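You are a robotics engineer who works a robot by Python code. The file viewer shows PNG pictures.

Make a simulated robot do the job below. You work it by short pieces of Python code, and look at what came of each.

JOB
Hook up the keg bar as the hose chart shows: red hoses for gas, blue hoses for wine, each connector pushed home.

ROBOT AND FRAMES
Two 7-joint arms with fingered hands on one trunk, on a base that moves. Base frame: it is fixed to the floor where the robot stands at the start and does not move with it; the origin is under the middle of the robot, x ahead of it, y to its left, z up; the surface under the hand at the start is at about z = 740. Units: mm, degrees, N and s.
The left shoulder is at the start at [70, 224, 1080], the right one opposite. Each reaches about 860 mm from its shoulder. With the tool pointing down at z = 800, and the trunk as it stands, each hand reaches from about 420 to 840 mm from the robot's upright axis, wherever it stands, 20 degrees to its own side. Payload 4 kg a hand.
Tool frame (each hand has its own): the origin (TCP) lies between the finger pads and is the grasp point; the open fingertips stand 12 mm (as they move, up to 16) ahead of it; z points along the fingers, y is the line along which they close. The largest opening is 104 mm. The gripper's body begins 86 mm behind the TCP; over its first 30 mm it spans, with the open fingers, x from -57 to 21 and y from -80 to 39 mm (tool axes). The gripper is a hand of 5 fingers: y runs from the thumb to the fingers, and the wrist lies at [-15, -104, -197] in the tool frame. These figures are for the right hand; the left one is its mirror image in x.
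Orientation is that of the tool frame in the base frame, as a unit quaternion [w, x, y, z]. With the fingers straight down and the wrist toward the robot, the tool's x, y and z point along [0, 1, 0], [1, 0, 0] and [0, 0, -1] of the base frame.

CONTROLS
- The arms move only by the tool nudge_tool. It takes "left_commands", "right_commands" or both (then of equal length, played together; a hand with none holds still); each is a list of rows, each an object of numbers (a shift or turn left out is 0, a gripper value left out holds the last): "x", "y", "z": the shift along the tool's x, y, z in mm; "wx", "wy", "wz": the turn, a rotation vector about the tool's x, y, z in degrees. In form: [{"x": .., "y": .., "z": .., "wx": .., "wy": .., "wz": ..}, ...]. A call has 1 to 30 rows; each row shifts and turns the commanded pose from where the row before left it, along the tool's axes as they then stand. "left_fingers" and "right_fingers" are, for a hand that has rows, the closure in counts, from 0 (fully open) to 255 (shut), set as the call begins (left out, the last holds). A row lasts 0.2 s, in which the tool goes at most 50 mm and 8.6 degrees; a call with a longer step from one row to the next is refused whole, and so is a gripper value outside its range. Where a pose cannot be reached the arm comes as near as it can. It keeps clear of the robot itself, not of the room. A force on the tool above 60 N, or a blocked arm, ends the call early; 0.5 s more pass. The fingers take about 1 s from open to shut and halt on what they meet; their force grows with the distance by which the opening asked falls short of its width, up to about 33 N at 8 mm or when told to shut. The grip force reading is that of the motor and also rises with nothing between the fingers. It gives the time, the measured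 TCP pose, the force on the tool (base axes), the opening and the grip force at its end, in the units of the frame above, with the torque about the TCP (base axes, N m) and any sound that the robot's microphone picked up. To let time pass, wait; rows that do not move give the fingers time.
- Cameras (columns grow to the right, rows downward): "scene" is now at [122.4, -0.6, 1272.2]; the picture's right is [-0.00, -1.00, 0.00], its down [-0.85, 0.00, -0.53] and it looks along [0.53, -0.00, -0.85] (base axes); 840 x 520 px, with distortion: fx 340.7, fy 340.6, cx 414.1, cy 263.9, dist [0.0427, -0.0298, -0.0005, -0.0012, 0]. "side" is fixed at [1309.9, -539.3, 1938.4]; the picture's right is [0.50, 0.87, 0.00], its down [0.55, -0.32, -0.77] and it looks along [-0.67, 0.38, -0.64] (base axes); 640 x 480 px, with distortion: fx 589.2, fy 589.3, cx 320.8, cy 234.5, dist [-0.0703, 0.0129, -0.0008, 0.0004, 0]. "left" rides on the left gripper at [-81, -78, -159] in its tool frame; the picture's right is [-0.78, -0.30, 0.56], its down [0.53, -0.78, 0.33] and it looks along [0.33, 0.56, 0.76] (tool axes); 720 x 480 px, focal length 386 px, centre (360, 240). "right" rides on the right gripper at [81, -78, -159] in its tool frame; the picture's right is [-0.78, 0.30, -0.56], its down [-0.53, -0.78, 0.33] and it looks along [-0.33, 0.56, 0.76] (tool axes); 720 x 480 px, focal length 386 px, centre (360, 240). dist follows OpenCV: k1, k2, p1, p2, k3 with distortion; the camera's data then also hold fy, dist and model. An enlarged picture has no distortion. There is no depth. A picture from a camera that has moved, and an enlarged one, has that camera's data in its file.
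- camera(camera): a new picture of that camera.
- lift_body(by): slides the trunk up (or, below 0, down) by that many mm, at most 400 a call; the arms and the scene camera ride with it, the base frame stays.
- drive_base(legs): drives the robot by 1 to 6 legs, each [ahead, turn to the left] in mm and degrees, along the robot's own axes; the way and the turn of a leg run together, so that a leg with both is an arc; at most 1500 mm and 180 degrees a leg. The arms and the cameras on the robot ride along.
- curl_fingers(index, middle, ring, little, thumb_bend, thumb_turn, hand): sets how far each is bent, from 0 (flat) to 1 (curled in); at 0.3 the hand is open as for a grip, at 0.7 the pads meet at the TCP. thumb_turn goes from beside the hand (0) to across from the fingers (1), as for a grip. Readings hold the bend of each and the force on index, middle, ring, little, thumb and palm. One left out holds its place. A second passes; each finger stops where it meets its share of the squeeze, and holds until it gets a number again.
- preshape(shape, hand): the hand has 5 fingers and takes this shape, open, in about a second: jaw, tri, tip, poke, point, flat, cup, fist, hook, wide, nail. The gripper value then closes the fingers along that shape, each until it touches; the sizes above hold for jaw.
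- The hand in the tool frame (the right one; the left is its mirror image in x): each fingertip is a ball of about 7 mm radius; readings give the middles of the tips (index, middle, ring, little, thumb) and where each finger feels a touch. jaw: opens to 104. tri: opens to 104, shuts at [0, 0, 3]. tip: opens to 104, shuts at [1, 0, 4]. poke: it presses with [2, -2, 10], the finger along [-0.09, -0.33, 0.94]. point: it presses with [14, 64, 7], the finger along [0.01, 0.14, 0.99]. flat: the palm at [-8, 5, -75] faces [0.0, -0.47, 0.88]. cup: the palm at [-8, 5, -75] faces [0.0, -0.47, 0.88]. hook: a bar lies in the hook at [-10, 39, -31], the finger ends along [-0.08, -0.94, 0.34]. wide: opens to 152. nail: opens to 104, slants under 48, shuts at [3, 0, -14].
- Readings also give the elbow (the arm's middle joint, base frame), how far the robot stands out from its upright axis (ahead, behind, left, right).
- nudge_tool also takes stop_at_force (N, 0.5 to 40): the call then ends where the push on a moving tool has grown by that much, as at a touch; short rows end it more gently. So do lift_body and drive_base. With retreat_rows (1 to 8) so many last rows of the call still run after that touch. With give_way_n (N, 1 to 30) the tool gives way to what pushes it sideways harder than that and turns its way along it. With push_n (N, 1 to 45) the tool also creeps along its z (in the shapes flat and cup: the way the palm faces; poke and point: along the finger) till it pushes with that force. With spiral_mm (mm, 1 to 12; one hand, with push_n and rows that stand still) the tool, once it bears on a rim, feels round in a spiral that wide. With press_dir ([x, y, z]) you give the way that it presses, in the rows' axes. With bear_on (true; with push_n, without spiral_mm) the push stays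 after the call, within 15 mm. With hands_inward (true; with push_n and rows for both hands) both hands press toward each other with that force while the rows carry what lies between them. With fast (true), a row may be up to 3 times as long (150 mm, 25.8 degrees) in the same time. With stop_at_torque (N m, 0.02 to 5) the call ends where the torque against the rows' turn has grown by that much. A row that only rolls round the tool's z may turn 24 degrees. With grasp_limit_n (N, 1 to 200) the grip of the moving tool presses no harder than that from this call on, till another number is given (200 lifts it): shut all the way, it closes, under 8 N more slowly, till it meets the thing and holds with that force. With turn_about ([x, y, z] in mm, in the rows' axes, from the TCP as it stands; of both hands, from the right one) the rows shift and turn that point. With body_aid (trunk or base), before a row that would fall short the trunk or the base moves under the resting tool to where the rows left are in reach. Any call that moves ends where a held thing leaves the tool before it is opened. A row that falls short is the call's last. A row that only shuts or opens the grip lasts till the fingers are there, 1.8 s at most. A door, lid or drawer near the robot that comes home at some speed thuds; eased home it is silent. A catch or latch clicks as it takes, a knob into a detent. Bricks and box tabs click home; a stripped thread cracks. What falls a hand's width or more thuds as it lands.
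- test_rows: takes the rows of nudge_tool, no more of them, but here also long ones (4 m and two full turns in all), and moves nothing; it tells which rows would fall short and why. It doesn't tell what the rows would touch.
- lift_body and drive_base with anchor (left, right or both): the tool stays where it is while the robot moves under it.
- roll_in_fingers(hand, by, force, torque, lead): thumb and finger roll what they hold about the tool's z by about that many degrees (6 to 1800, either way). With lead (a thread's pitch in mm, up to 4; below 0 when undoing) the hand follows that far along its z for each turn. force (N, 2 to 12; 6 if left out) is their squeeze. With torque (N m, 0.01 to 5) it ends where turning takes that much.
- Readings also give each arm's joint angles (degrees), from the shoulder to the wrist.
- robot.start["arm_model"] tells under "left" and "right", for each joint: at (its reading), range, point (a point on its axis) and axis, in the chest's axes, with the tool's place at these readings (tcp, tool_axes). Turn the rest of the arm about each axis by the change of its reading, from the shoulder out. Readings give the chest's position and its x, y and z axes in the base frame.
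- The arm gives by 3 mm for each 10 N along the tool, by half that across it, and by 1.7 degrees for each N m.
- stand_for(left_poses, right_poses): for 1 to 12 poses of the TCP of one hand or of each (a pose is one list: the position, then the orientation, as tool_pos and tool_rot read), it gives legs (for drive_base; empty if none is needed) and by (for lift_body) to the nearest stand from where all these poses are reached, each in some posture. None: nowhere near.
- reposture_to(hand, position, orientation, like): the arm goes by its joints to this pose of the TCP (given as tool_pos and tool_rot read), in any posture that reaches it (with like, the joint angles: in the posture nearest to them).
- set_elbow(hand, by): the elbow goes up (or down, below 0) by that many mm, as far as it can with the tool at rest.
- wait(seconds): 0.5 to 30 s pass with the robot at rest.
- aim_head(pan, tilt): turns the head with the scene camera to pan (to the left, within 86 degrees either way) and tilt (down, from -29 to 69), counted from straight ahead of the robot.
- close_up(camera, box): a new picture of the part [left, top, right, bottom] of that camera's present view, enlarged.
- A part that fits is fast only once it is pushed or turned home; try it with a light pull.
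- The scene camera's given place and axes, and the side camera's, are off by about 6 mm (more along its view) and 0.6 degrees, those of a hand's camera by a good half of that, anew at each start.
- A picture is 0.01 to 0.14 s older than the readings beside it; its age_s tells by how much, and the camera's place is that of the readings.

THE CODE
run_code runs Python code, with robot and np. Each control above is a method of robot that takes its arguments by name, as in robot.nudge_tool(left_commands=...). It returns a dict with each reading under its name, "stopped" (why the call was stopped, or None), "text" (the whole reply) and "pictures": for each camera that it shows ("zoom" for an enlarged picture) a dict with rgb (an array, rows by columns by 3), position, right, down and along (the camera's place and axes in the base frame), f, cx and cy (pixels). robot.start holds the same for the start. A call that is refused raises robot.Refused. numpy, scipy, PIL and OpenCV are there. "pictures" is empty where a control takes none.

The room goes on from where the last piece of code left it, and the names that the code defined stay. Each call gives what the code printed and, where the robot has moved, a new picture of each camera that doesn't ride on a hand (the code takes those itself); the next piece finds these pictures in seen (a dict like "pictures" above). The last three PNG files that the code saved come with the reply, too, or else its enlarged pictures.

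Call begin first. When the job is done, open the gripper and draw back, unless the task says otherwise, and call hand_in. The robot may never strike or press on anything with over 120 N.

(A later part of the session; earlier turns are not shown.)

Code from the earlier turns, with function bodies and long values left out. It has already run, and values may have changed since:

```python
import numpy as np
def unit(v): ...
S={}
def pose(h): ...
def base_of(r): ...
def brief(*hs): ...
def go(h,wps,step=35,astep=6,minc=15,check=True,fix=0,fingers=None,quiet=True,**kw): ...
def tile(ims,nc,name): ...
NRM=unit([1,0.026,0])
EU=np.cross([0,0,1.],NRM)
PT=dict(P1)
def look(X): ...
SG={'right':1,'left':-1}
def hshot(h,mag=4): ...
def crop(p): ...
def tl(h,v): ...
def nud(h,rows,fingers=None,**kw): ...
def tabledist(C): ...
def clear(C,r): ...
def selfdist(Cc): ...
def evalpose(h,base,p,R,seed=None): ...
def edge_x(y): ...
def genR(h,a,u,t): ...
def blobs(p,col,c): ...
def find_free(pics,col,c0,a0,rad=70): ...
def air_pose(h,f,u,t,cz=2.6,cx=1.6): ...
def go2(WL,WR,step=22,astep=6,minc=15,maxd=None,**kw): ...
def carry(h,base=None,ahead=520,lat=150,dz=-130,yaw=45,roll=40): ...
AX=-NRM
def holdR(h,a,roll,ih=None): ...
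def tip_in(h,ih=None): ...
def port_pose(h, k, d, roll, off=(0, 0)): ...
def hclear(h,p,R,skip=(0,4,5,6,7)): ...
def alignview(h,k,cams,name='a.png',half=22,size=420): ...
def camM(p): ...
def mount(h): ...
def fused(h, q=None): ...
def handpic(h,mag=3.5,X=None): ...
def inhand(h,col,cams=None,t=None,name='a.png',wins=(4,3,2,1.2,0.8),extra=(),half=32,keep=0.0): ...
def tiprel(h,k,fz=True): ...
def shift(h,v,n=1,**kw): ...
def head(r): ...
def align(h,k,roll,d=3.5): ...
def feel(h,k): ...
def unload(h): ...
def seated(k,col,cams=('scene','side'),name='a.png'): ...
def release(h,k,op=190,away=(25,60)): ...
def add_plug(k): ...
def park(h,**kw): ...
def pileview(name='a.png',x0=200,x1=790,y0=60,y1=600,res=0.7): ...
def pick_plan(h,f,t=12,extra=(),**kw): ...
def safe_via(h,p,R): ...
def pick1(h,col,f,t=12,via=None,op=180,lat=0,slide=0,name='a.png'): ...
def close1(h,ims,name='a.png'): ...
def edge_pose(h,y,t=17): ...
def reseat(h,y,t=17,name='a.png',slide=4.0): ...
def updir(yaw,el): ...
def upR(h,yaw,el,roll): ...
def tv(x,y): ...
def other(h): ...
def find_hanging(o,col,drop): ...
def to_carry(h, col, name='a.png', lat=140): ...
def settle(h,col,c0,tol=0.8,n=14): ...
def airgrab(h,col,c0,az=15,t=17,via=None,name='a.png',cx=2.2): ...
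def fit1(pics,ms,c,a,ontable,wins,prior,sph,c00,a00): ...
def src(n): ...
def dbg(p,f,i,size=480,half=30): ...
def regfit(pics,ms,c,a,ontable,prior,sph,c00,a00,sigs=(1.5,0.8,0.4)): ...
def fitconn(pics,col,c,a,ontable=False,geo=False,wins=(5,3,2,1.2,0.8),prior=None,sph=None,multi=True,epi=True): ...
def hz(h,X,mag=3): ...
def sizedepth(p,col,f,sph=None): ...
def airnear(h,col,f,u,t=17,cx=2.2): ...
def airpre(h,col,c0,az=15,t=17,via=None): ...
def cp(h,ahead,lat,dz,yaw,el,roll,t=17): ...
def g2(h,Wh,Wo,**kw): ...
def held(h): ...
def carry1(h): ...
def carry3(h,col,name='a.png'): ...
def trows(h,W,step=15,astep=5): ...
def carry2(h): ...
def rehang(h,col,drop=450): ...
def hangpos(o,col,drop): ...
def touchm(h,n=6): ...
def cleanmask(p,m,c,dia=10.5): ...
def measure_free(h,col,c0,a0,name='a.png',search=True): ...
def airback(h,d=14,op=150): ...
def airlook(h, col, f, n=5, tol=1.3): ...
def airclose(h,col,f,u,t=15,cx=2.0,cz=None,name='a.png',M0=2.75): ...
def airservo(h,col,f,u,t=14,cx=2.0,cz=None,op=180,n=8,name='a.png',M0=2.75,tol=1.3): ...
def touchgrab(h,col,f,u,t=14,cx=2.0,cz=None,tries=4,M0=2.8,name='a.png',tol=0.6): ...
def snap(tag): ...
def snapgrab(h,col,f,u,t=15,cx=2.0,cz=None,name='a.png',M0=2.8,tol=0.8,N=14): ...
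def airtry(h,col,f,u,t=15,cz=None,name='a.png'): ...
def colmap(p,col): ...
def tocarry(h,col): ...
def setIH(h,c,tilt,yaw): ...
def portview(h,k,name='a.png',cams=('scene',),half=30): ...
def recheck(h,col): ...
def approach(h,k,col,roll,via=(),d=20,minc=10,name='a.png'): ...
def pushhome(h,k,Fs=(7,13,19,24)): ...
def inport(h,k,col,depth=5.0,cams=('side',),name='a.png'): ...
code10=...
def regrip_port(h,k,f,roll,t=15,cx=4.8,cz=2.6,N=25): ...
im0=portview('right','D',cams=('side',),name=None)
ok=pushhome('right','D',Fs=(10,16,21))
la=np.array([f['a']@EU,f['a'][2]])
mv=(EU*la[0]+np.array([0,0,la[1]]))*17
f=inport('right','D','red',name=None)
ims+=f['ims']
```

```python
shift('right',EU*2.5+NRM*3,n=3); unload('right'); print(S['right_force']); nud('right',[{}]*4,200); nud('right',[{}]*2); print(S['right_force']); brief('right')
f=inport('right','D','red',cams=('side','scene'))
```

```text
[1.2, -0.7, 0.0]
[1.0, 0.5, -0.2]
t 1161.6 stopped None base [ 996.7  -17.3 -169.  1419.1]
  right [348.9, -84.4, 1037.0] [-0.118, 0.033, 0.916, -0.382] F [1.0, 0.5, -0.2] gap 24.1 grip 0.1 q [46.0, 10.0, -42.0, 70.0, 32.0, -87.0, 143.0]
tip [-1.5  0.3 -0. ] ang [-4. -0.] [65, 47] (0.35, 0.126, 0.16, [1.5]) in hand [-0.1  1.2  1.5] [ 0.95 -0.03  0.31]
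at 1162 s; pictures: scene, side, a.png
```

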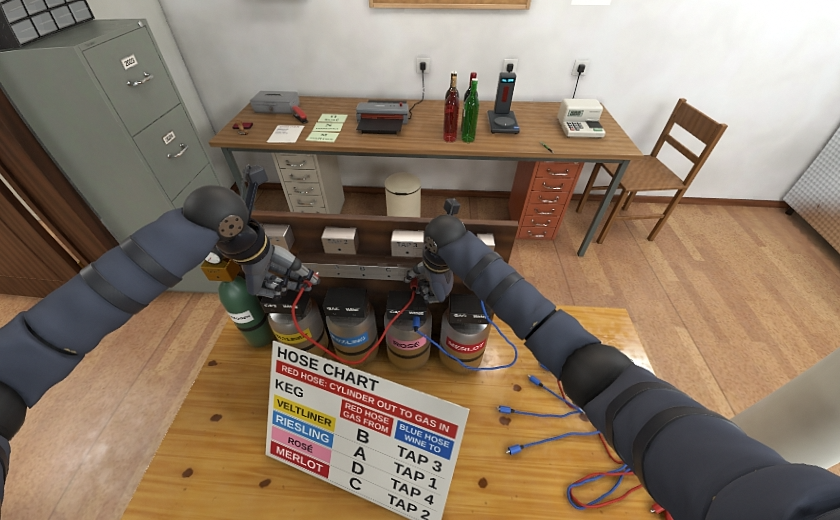

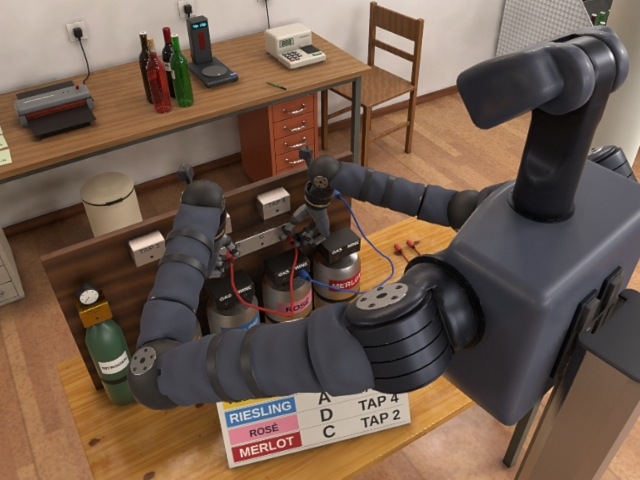

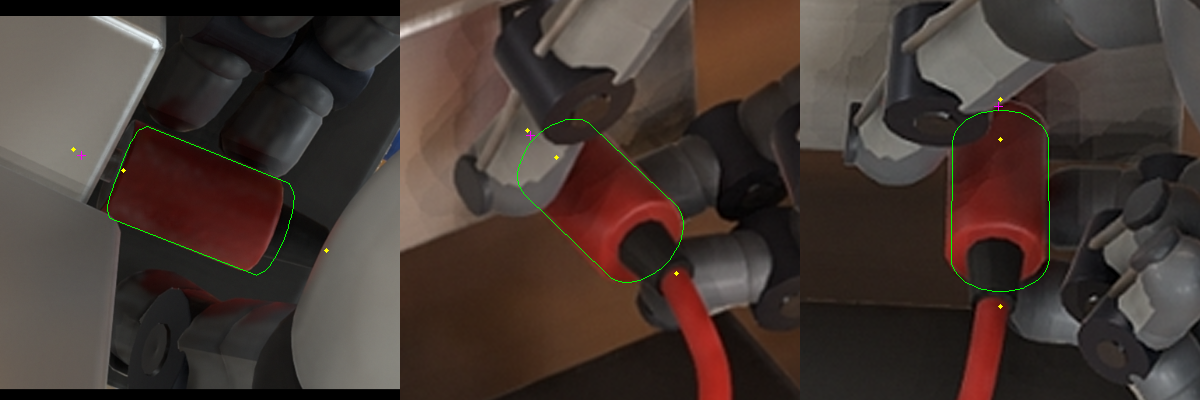

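```python
shift('right',AX*0.5); nud('right',[{}]*6,255,grasp_limit_n=25); touchm('right',3); print(S['right_force'],S['right_fingertips']); setIH('right',[1.5,0.5,2.4],16,0); print(tiprel('right','D'))
im0=portview('right','D',cams=('side',),name=None)
for F in (10,16,21,25):
    r=nud('right',[{}]*5,push_n=F,press_dir=tl('right',AX)); e,a=tiprel('right','D'); print(F,head(r),S['right_force'],e,[S['right_fingertips'][i] for i in (0,1,4)],S['right_finger forces'])
    if 'snap' in str(r.get('heard')): break
tile(im0+portview('right','D',cams=('side',),name=None),4,'a.png')
```

```text
touch z [5.  1.6 1.1] M 2.56 dz [ 0.9 -2.4 -0.8] dx [-0.8  1.1  0.2] x [ 9.9 -8.5  2.1] y [ 8.6  7.6 -7.1] gap 9.8 F [13.4, 11.5, 21.6]
[4.2, 0.4, 0.1] [[9.8, 13.2, 4.1], [-10.6, 11.4, 4.1], [-24.9, -5.0, -65.0], [-37.3, -5.1, -70.2], [2.2, -11.9, 2.0]]
(array([-2.04,  0.5 ,  1.02]), array([-1.16, -0.36]))
10 [] [9.5, 2.1, -0.4] [-4.42  0.8   0.24] [[9.0, 11.5, 4.3], [-8.8, 11.3, 3.9], [-0.4, -11.3, 1.9]] [12.8, 13.2, 0.0, 0.0, 22.3, 0.0]
16 [] [12.9, 2.3, -0.6] [-6.28  0.93 -0.98] [[7.7, 12.5, 3.3], [-5.1, 10.8, 3.9], [-1.4, -11.6, 2.0]] [13.6, 15.2, 0.1, 0.0, 22.6, 0.0]
21 [] [19.1, 3.0, -0.6] [-9.95  1.25 -0.03] [[7.8, 11.6, 4.5], [-7.1, 12.5, 4.8], [-3.9, -12.7, 2.4]] [18.9, 13.8, 0.0, 0.1, 21.8, 0.0]
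25 [] [24.3, 4.7, -0.8] [-10.08   1.74  -1.77] [[8.0, 10.1, 3.3], [-6.9, 12.0, 3.5], [-5.0, -11.5, 1.2]] [26.5, 13.9, 0.0, 0.1, 22.6, 0.1]
at 1171 s; pictures: scene, side, a.png
```

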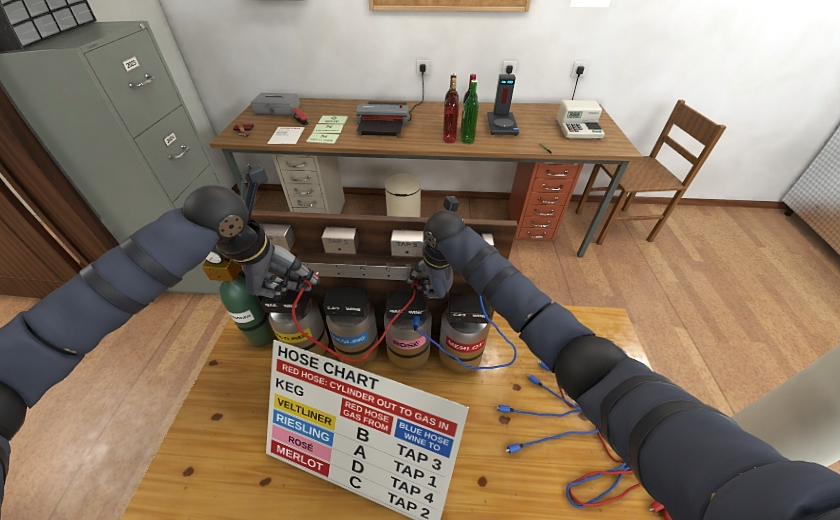

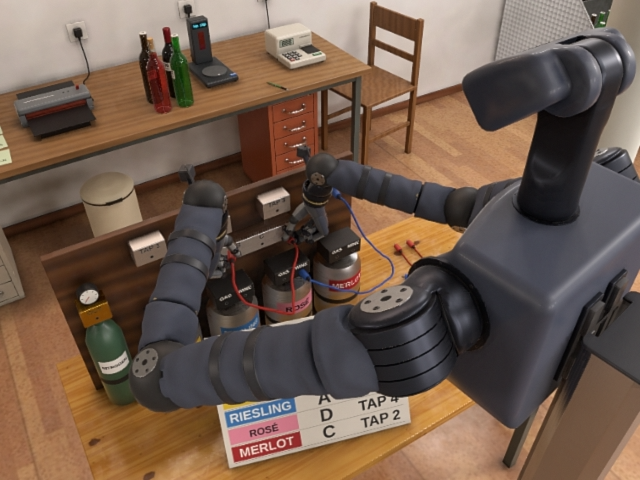

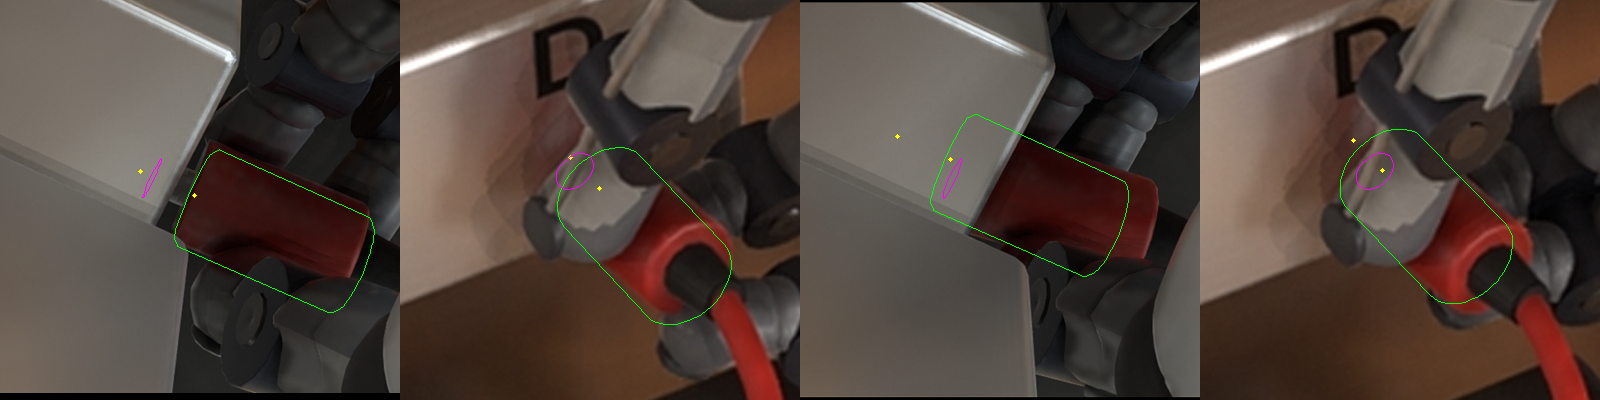

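```python
shift('right',NRM*5-EU*0.7,n=3); unload('right'); print(S['right_force']); nud('right',[{}]*4,200); nud('right',[{}]*2)
code10+=r'''
def regrip_port(h,k,roll,depth=4.4,t=17,cx=3.3,cz=2.8,N=200):
    setIH(h,[SG[h]*cx,0.3,cz],t,0); p,R=port_pose(h,k,-depth,roll); S[h+'_tool_pos']=fused(h)[0].tolist()
    r=go(h,[(p,R)],step=3,astep=3,check=False,stop_at_force=3)
    if r['stopped']: return None
    for i in range(3):
        nud(h,[{}]); e,_=tiprel(h,k); d=e-[-depth,0,0]; print('regrip err',d.round(1))
        if np.linalg.norm(d)<1.1: break
        shift(h,-(NRM*d[0]+EU*d[1]+np.array([0,0,d[2]]))*0.75)
    return True
'''
open('/workdir/runs/start0/lib10.py','w').write(code10); exec(code10)
regrip_port('right','D',45); portview('right','D',cams=('side','scene'))
```

```text
[0.1, 2.4, -0.3]
regrip err [-0.1 -1.   2.1]
regrip err [-0.4  0.3  0.3]
at 1178 s; pictures: scene, side, a.png
```

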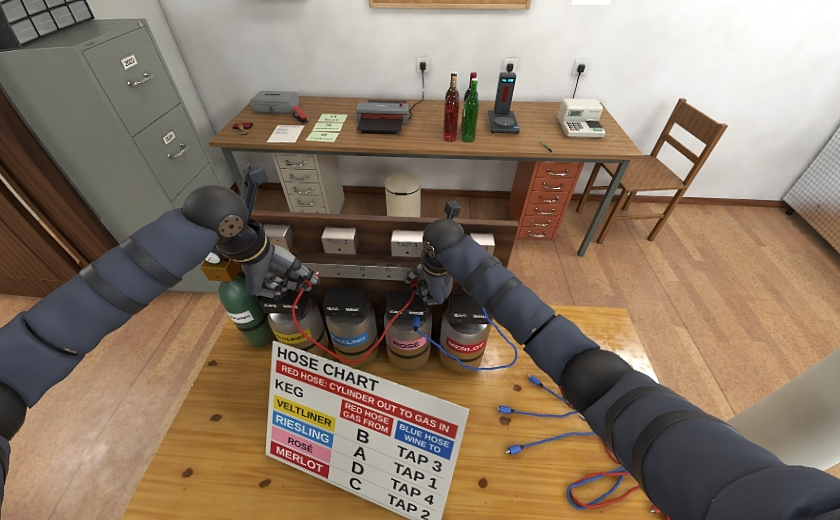

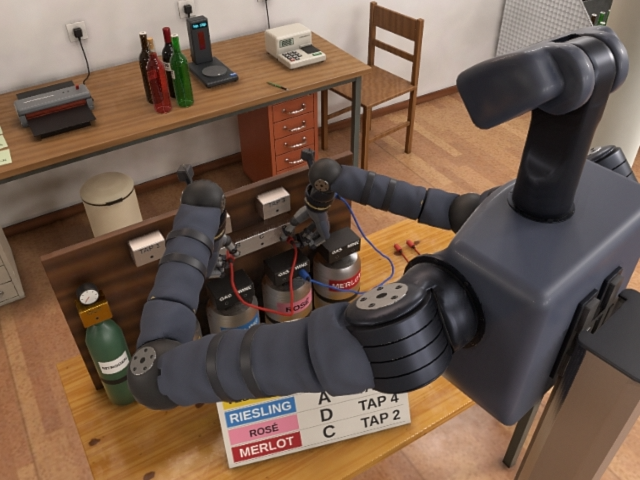

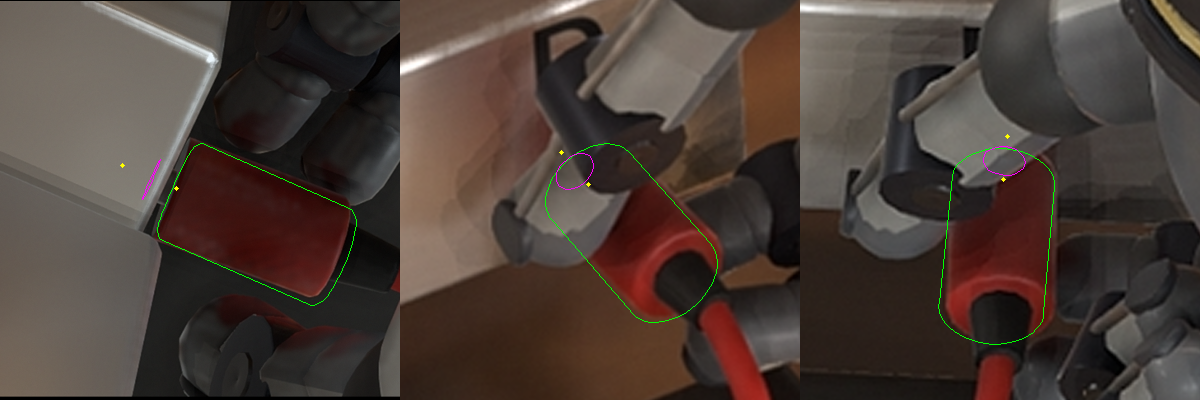

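```python
shift('right',AX*0.7+EU*0.6); nud('right',[{}]*5,255,grasp_limit_n=200); touchm('right',1); print(S['right_force'],[S['right_fingertips'][i] for i in (0,1,4)])
def stroke(h,k,F=27,d=20):
    r=shift(h,AX*d,n=4,stop_at_force=F); e,a=tiprel(h,k); print('stroke',r.get('heard'),bool(r['stopped']),S[h+'_force'],e,[S[h+'_fingertips'][i] for i in (0,1,4)],S[h+'_finger forces']); return 'snap' in str(r.get('heard'))
if S['right_finger_gap']>8.2: print(stroke('right','D'))
portview('right','D',cams=('side',))
```

```text
touch z [5.  3.  1.7] M 3.23 dz [ 1.  -1.1 -0.3] dx [-1.1 -0.5  0.9] x [ 8.  -9.4  0.5] y [ 6.9  7.3 -8.9] gap 7.4 F [17.8, 13.2, 30.2]
[-0.5, 1.0, 0.2] [[9.1, 11.1, 4.0], [-8.9, 10.4, 4.1], [-0.4, -12.1, 2.0]]
at 1181 s; pictures: scene, side, a.png
```

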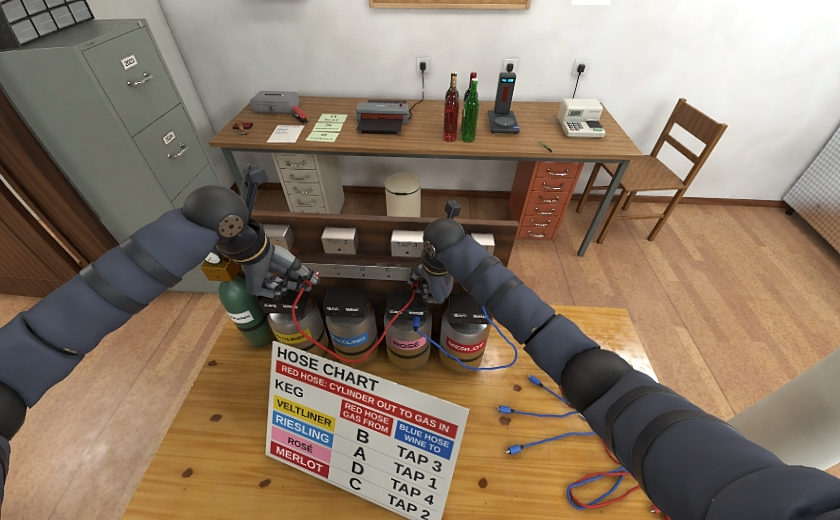

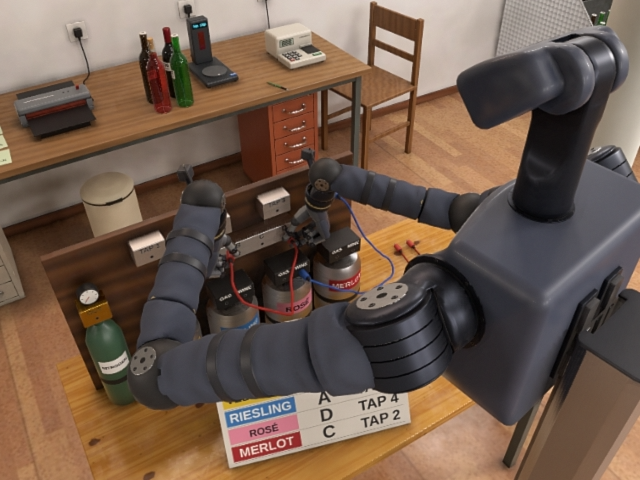

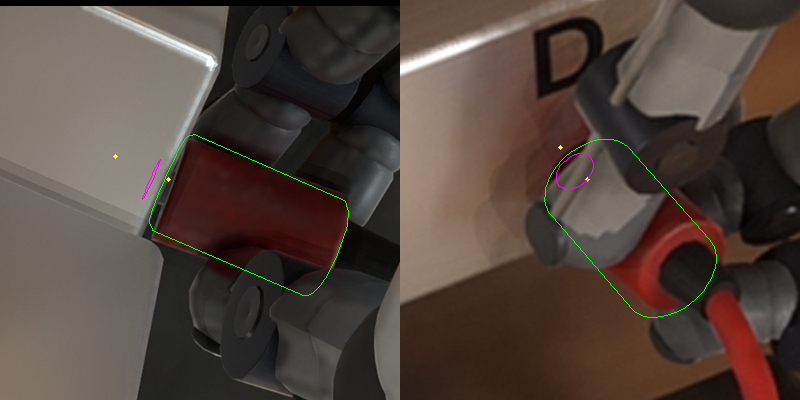

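```python
print(stroke('right','D')); portview('right','D',cams=('side',))
```

```text
stroke None True [11.1, 3.3, 4.1] [-10.04   1.89  -2.93] [[8.8, 10.3, 3.5], [-10.7, 11.3, 3.8], [-4.1, -11.1, 1.5]] [18.0, 15.1, 0.1, 0.1, 33.1, 0.0]
False
at 1182 s; pictures: scene, side, a.png
```

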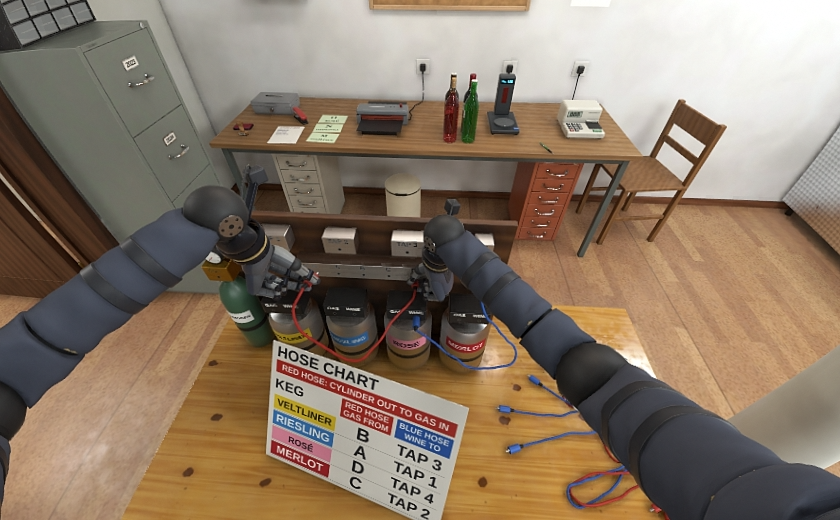

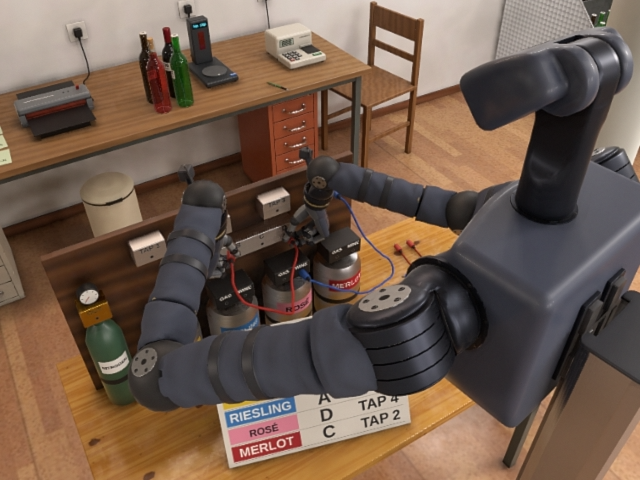

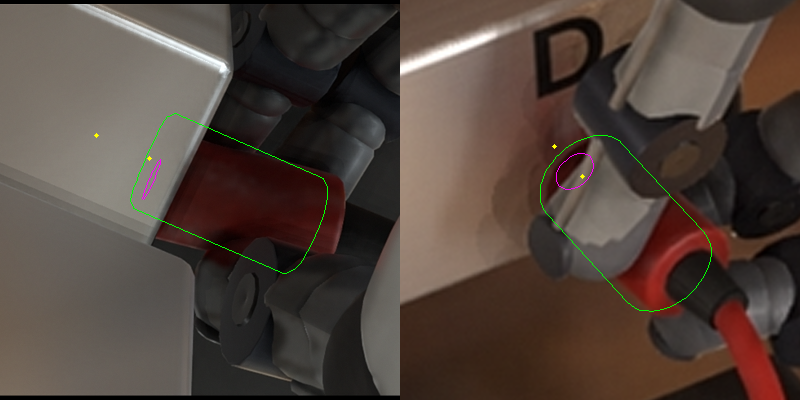

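```python
brief('right'); print(S['right_torque']); f=inport('right','D','red',depth=6,cams=('side','scene')); touchm('left',2)
```

```text
t 1182.3 stopped stopped in row 4 (right hand): the force on the tool changed by as much as was asked; the commanded pose now lies on the row's line, as far along as the tool got base [1001.2  -17.4 -169.  1419.5]
  right [344.889749373095, -82.07733830761975, 1034.5680202088524] [-0.12222912119125129, 0.04643660822333425, 0.9169236632645911, -0.37703405561695574] F [11.1, 3.3, 4.1] gap 6.8 grip 32.9 q [46.0, 9.0, -41.0, 68.0, 31.0, -87.0, 144.0]
[0.03, 0.0, -0.09]
tip [-4.1 -1.   0.3] ang [-9.  2.] [28, 27] (0.38, 0.146, 0.93, [1.4]) in hand [-1.7 -0.5 -0.6] [ 0.92 -0.15  0.36]
   touch z [3.8 1.1 2.8] M 2.57 dz [-0.3 -2.  -0.4] dx [ 1.6 -1.  -1.6] x [-7.8  8.3 -1.1] y [ 4.7  4.6 -8.8] gap 8.6 F [9.1, 4.1, 13.0]
at 1184 s; pictures: scene, side, a.png
```

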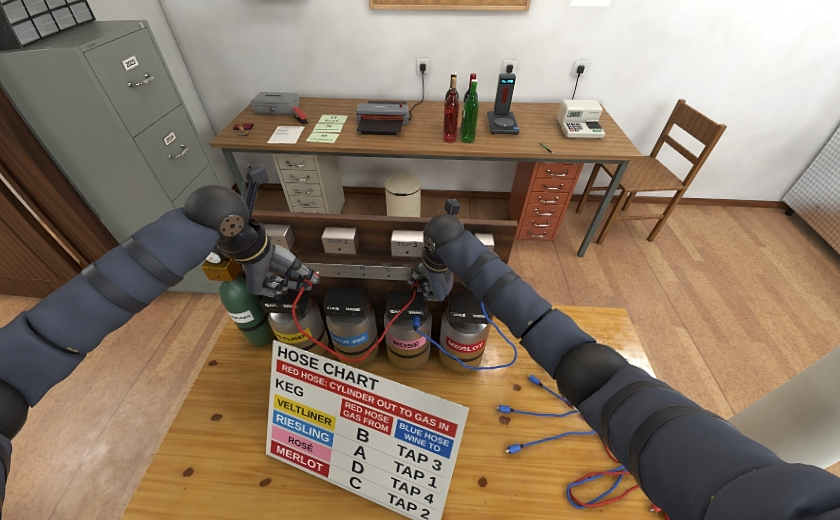

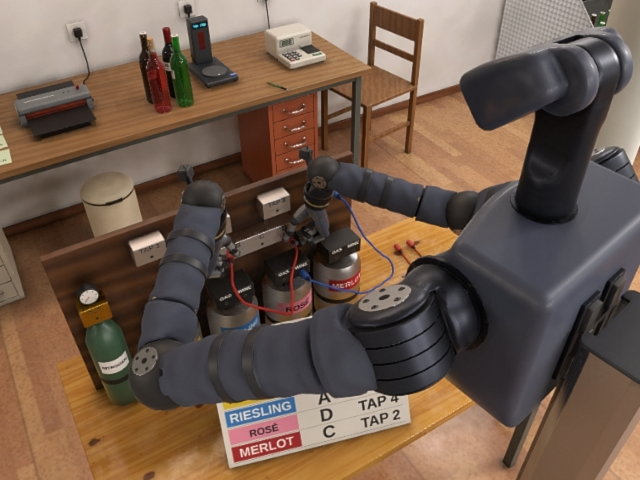

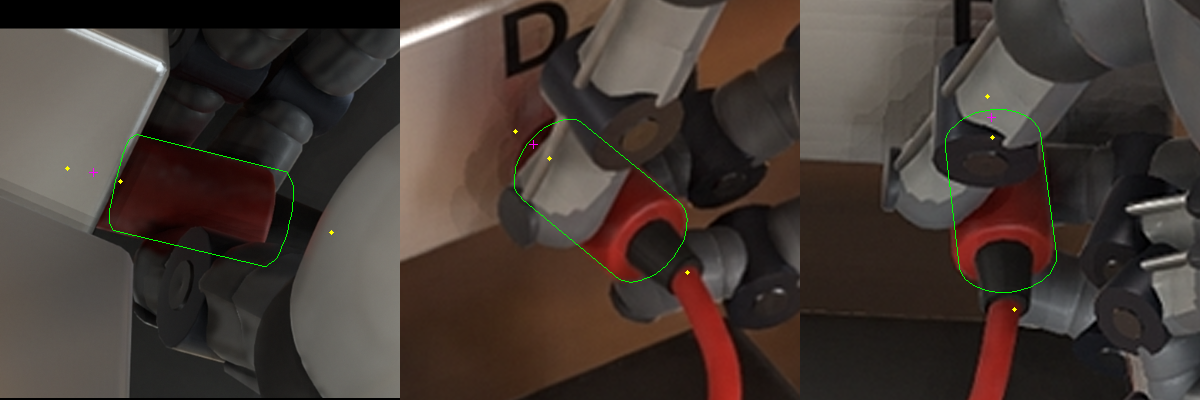

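```python
def straighten(h,k,a,F=20,n=5,gain=1.0):
    p,R=pose(h); w=np.cross(a,AX); w=np.degrees(unit(w)*np.arcsin(np.linalg.norm(w)))*gain; wt=R.T@w/n; ta=R.T@(PT[k]-NRM*3-p)
    r=nud(h,[dict(wx=wt[0],wy=wt[1],wz=wt[2])]*n+[{}]*2,push_n=F,press_dir=tl(h,AX),turn_about=[float(v) for v in ta])
    print('turn',w.round(1),r.get('heard'),r['stopped'],S[h+'_force'],[S[h+'_fingertips'][i] for i in (0,1,4)],S[h+'_finger forces']); return 'snap' in str(r.get('heard'))
print(straighten('right','D',f['a'])); print(base_of(S)); f=inport('right','D','red',depth=7,cams=('side','scene'))
```

```text
turn [ 0.1 -2.  -9.4] None None [20.2, 6.2, 4.4] [[8.5, 8.8, 4.6], [-9.8, 12.1, 4.3], [-7.3, -11.5, 0.5]] [21.3, 15.9, 0.0, 0.1, 31.6, 0.0]
False
(1004.1, -16.7, -168.9833362960995, 1418.6)
tip [-3.1  0.1  0.3] ang [-3.  3.] [28, 30] (0.42, 0.146, 0.11, [1.0]) in hand [-3.9  0.6 -1.1] [ 0.91 -0.23  0.36]
at 1186 s; pictures: scene, side, a.png
```

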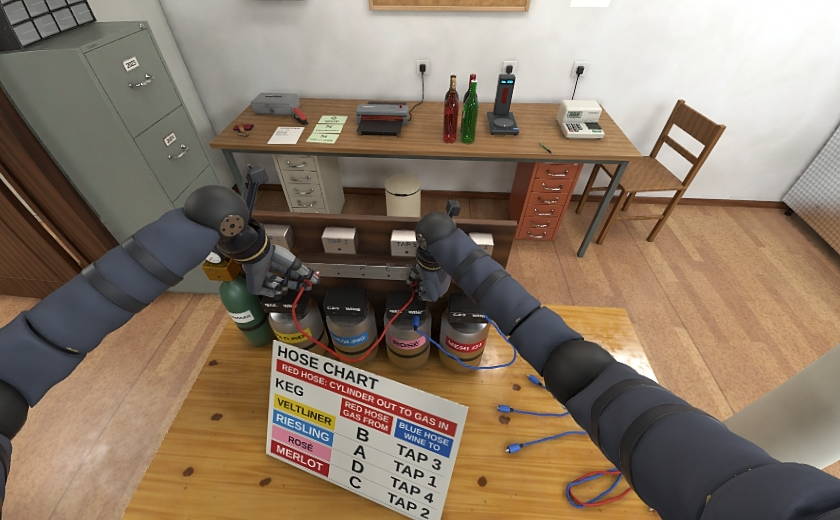

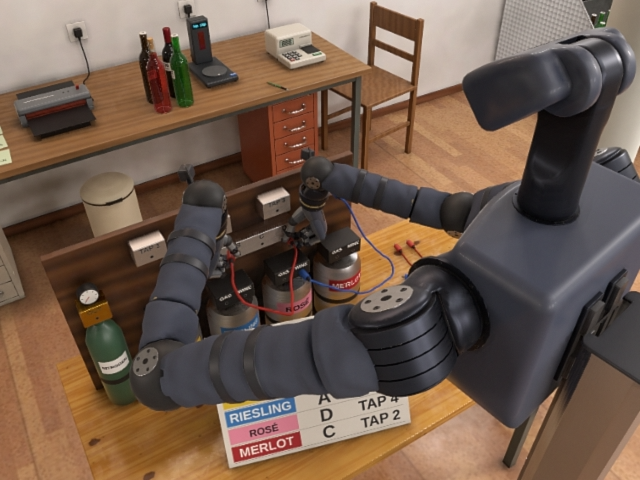

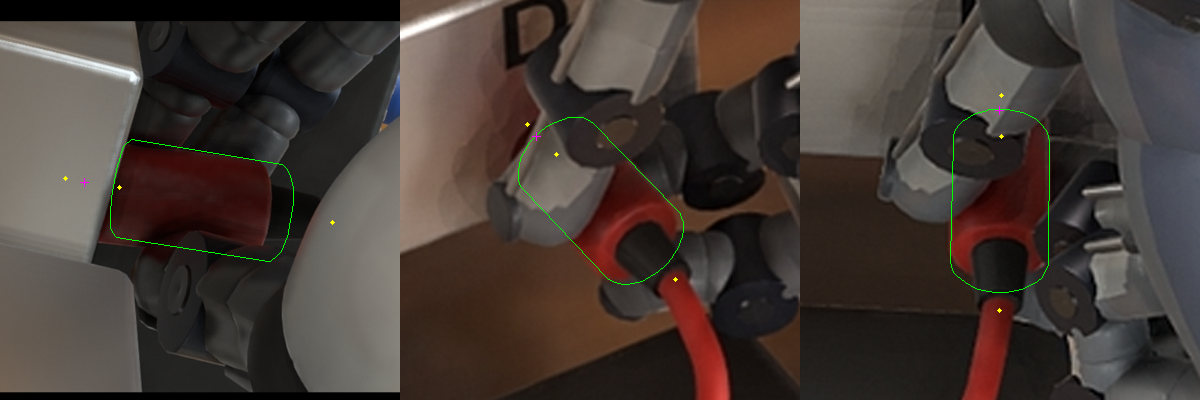

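```python
shift('right',NRM*5-EU*0+np.array([0,0,0.5]),n=3); unload('right'); print(S['right_force']); nud('right',[{}]*4,190); nud('right',[{}]*2)
p,R=pose('right'); dn=unit(R[:,2]-AX*(R[:,2]@AX))
go('right',[(p-dn*6+NRM*6,R),(p-dn*25+NRM*22,R)],check=False,step=6,stop_at_force=4); print(base_of(S)); brief('right')
f=inport('right','D','red',depth=6,cams=('side','scene'))
```

```text
[1.0, 3.3, 1.5]
(998.2, -18.8, -168.97099303972504, 1419.1)
t 1192.6 stopped None base [ 998.2  -18.8 -169.  1419.1]
  right [367.0, -68.2, 1051.4] [-0.139, 0.128, 0.911, -0.366] F [0.4, -0.7, 0.5] gap 28.3 grip 0.1 q [42.0, 10.0, -38.0, 78.0, 28.0, -95.0, 155.0]
tip [-5.3  0.3  0.7] ang [-1.  4.] [77, 51] (0.43, 0.13, 0.35, [1.6]) in hand [11.5 -2.7 28.9] [ 0.92 -0.21  0.32]
at 1193 s; pictures: scene, side, a.png
```

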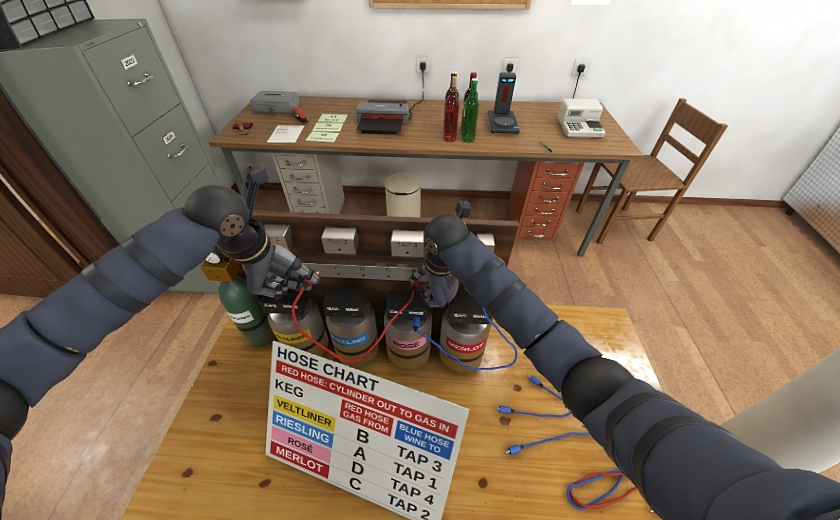

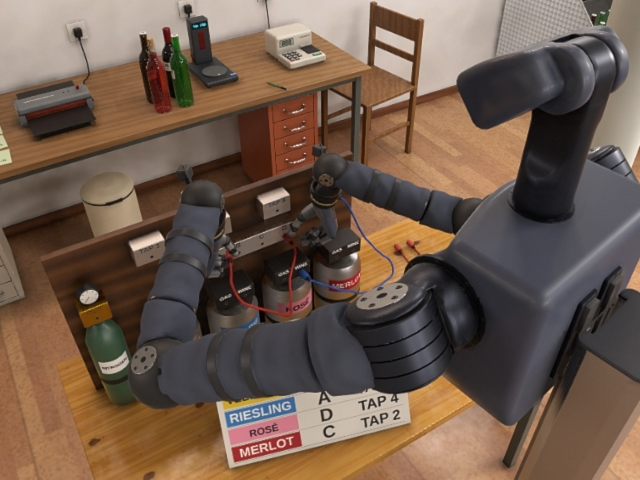

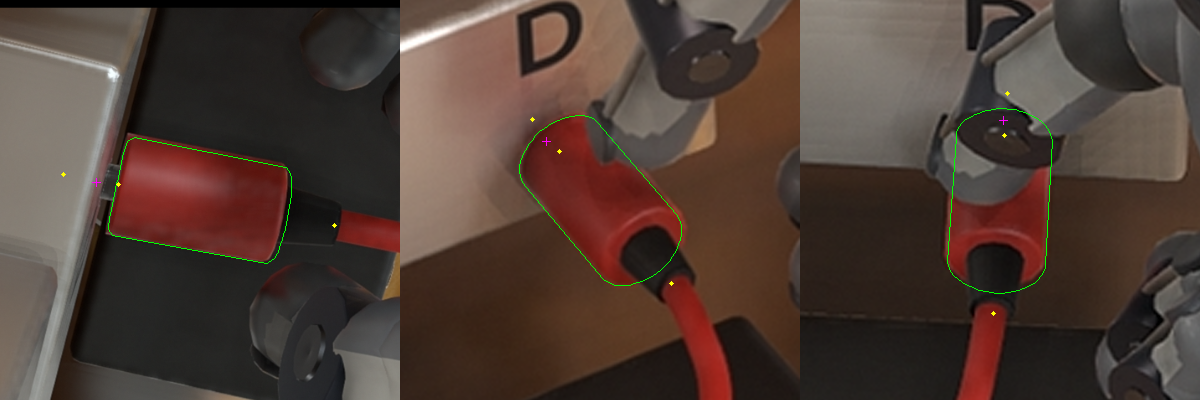

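```python
for t in (6,10,14):
    setIH('right',[9.5,0,5.3],t,0); print(t,[hclear('right',*port_pose('right','D',-12,ro)) for ro in (35,45)],evalpose('right',base_of(S),*port_pose('right','D',-9,45))[0])
setIH('right',[9.5,0,5.2],10,0); p,R=port_pose('right','D',-5.3,45); dn=unit(R[:,2]-AX*(R[:,2]@AX))
go('right',[(p-dn*22,R)],check=False,step=6,astep=4,stop_at_force=3)
regrip_port('right','D',45,depth=5.3,t=10,cx=9.5,cz=5.2); portview('right','D',cams=('side','scene'))
```

```text
6 [{'bar': (5, 3), 'chart': (183, 12), 'plugs': (52, 14)}, {'bar': (6, 3), 'chart': (182, 12), 'plugs': (40, 18)}] 27.93223358515114
10 [{'bar': (10, 3), 'chart': (179, 12), 'plugs': (52, 14)}, {'bar': (11, 3), 'chart': (178, 12), 'plugs': (42, 18)}] 26.28787663493288
14 [{'bar': (15, 2), 'chart': (176, 12), 'plugs': (53, 14)}, {'bar': (15, 2), 'chart': (175, 12), 'plugs': (45, 18)}] 24.573327964377114
regrip err [ 0.8 -0.5  1. ]
regrip err [ 0.4  0.9 -0.4]
at 1198 s; pictures: scene, side, a.png
```

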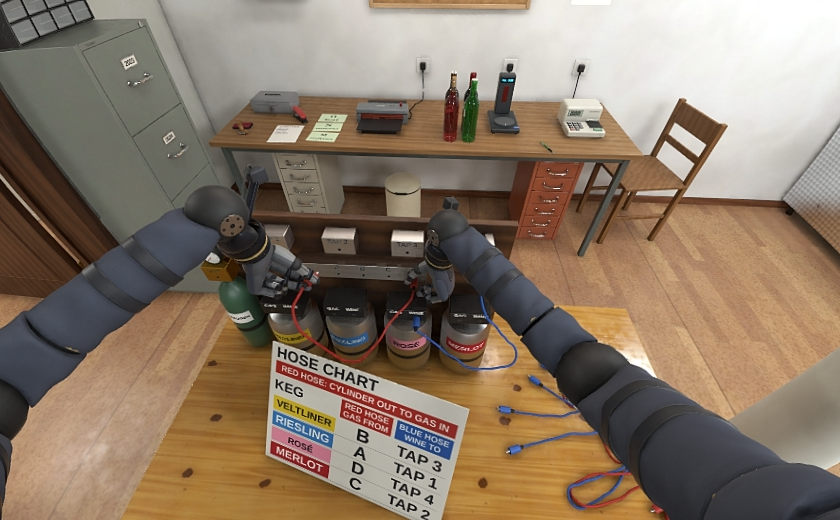

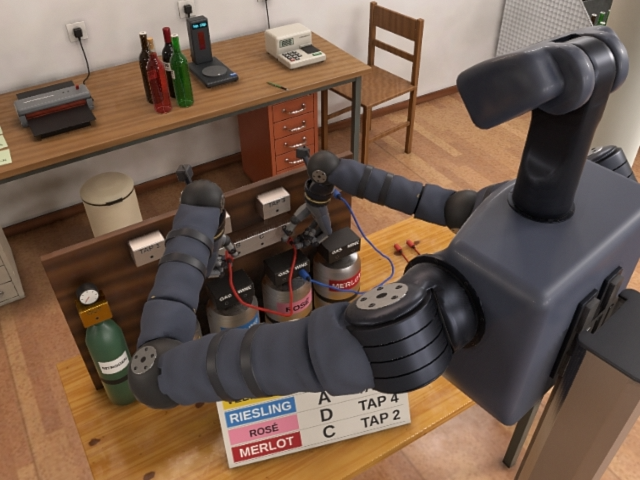

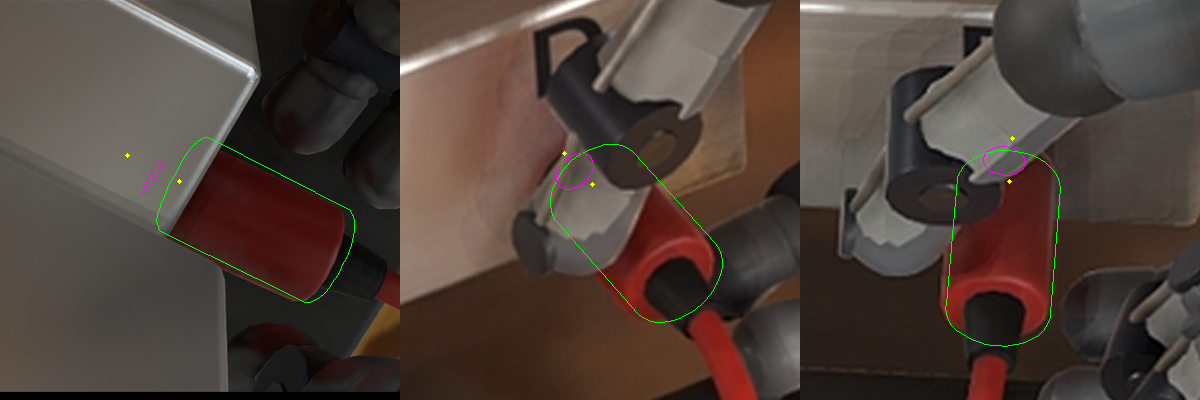

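```python
shift('right',AX*0.7-EU*1.0); nud('right',[{}]*5,255,grasp_limit_n=28); touchm('right',2); print(S['right_force'],[S['right_fingertips'][i] for i in (0,1,4)]); portview('right','D',cams=('side','scene'))
```

```text
touch z [4.6 1.8 2.6] M 3.00 dz [ 0.6 -0.8 -0.1] dx [-1.8  1.2 -0.4] x [ 8.7 -9.8 -0.4] y [ 7.5  2.7 -9.4] gap 8.5 F [11.5, 7.3, 18.2]
[-0.5, 1.8, 0.0] [[10.5, 11.0, 4.0], [-11.0, 7.7, 2.6], [0.0, -12.0, 2.8]]
at 1202 s; pictures: scene, side, a.png
```

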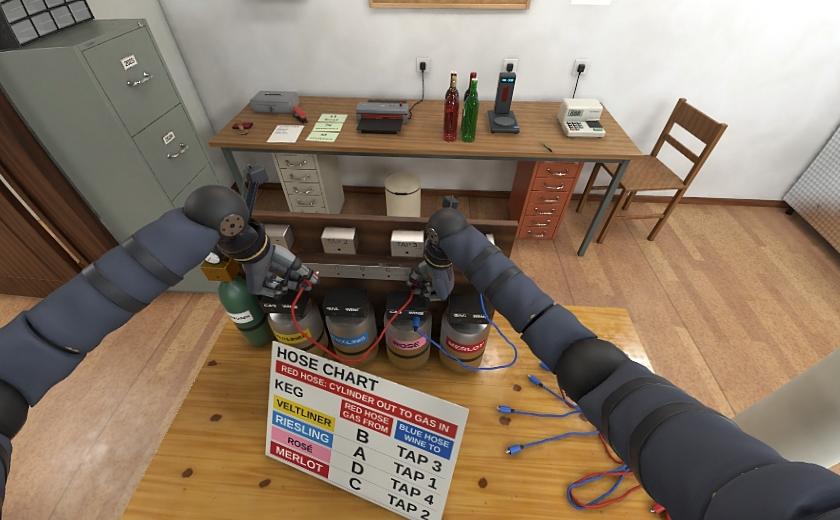

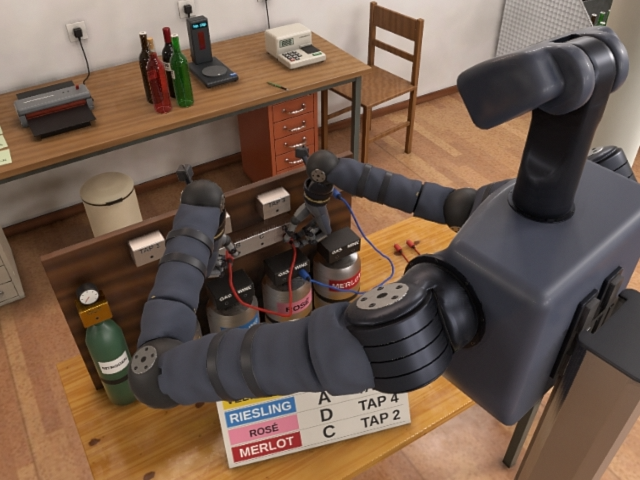

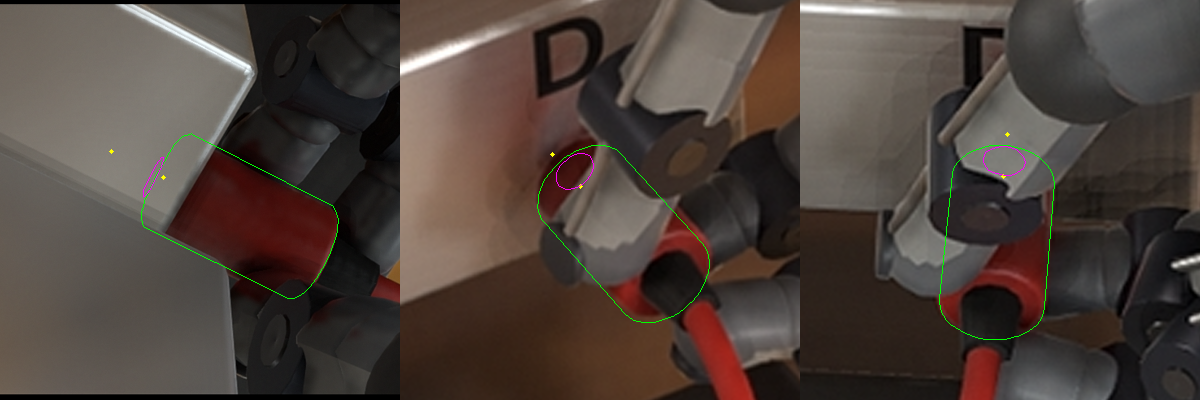

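```python
print(stroke('right','D',F=28,d=24)); print(head(S),base_of(S)); portview('right','D',cams=('side','scene'))
```

```text
stroke snap True [7.9, 3.4, 2.9] [-9.98  0.58 -4.36] [[11.3, 10.2, 3.8], [-7.5, 7.4, 4.0], [-1.9, -12.8, 2.5]] [15.8, 18.7, 0.1, 0.2, 27.1, 0.0]
True
['heard: snap', 'stopped in row 4 (right hand): the force on the tool changed by as much as was asked; the commanded pose now l'] (1001.2, -16.9, -168.9766170770818, 1419.1)
at 1204 s; pictures: scene, side, a.png
```

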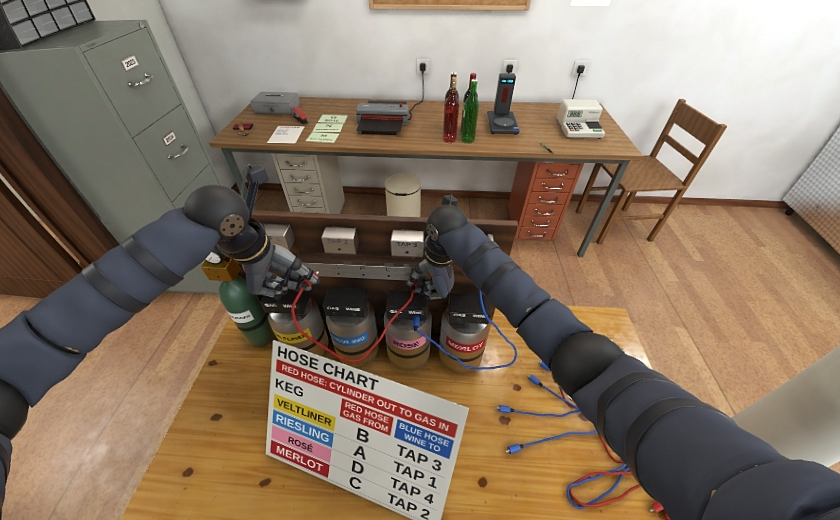

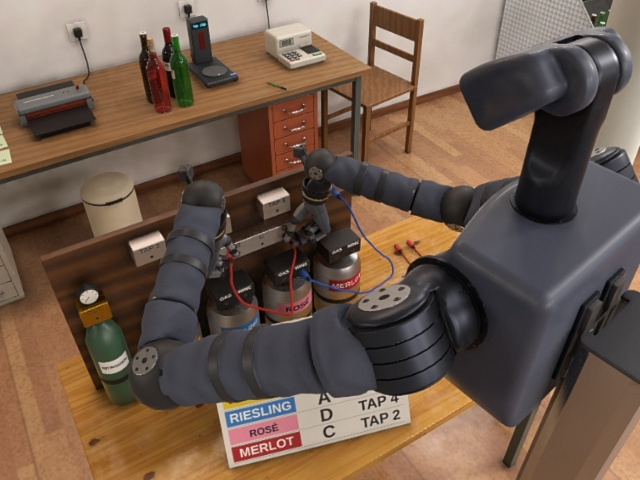

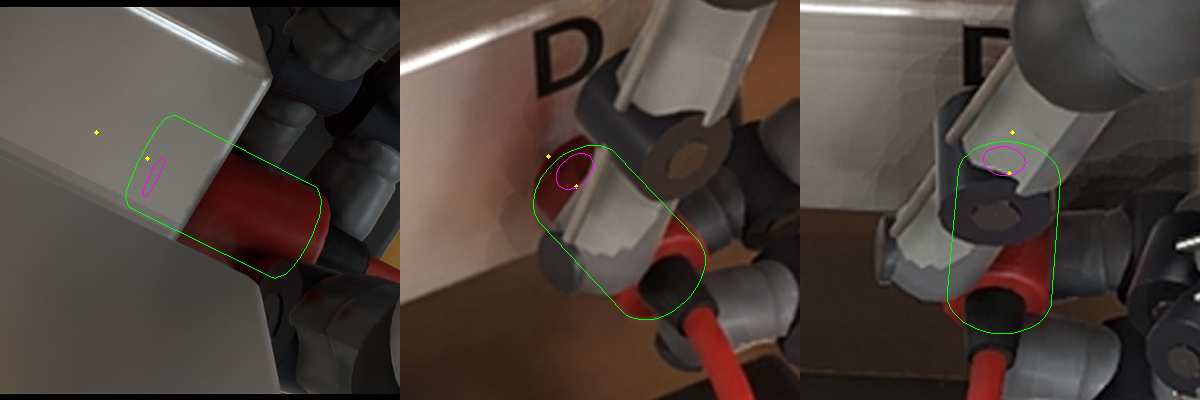

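```python
code10+=r'''
def stroke(h,k,F=28,d=24):
    r=shift(h,AX*d,n=4,stop_at_force=F); e,a=tiprel(h,k); print('stroke',r.get('heard'),bool(r['stopped']),S[h+'_force'],e,[S[h+'_fingertips'][i] for i in (0,1,4)],S[h+'_finger forces']); return 'snap' in str(r.get('heard'))
'''
open('/workdir/runs/start0/lib10.py','w').write(code10); exec(code10)
ok=release('right','D'); print(ok)
if ok:
    p,R=pose('right'); go('right',[(p+[50,40,90],R)],step=15,minc=8); look(PT['D']); seated('D','red'); add_plug('D')
touchm('left',2)
```

```text
pull [] [-3.0, 1.9, 4.0] [-8.71  0.14 -3.79]
out []
True
D seated: out 12.4 right 0.7 up -0.9 [62, 61]
   touch z [4.  1.1 3.2] M 2.77 dz [-0.2 -3.4  0.4] dx [ 1.1 -0.7 -0.8] x [-7.8  7.8 -1. ] y [ 5.6  5.8 -9.1] gap 8.4 F [9.5, 3.8, 13.2]
at 1217 s; pictures: scene, side, a.png
```

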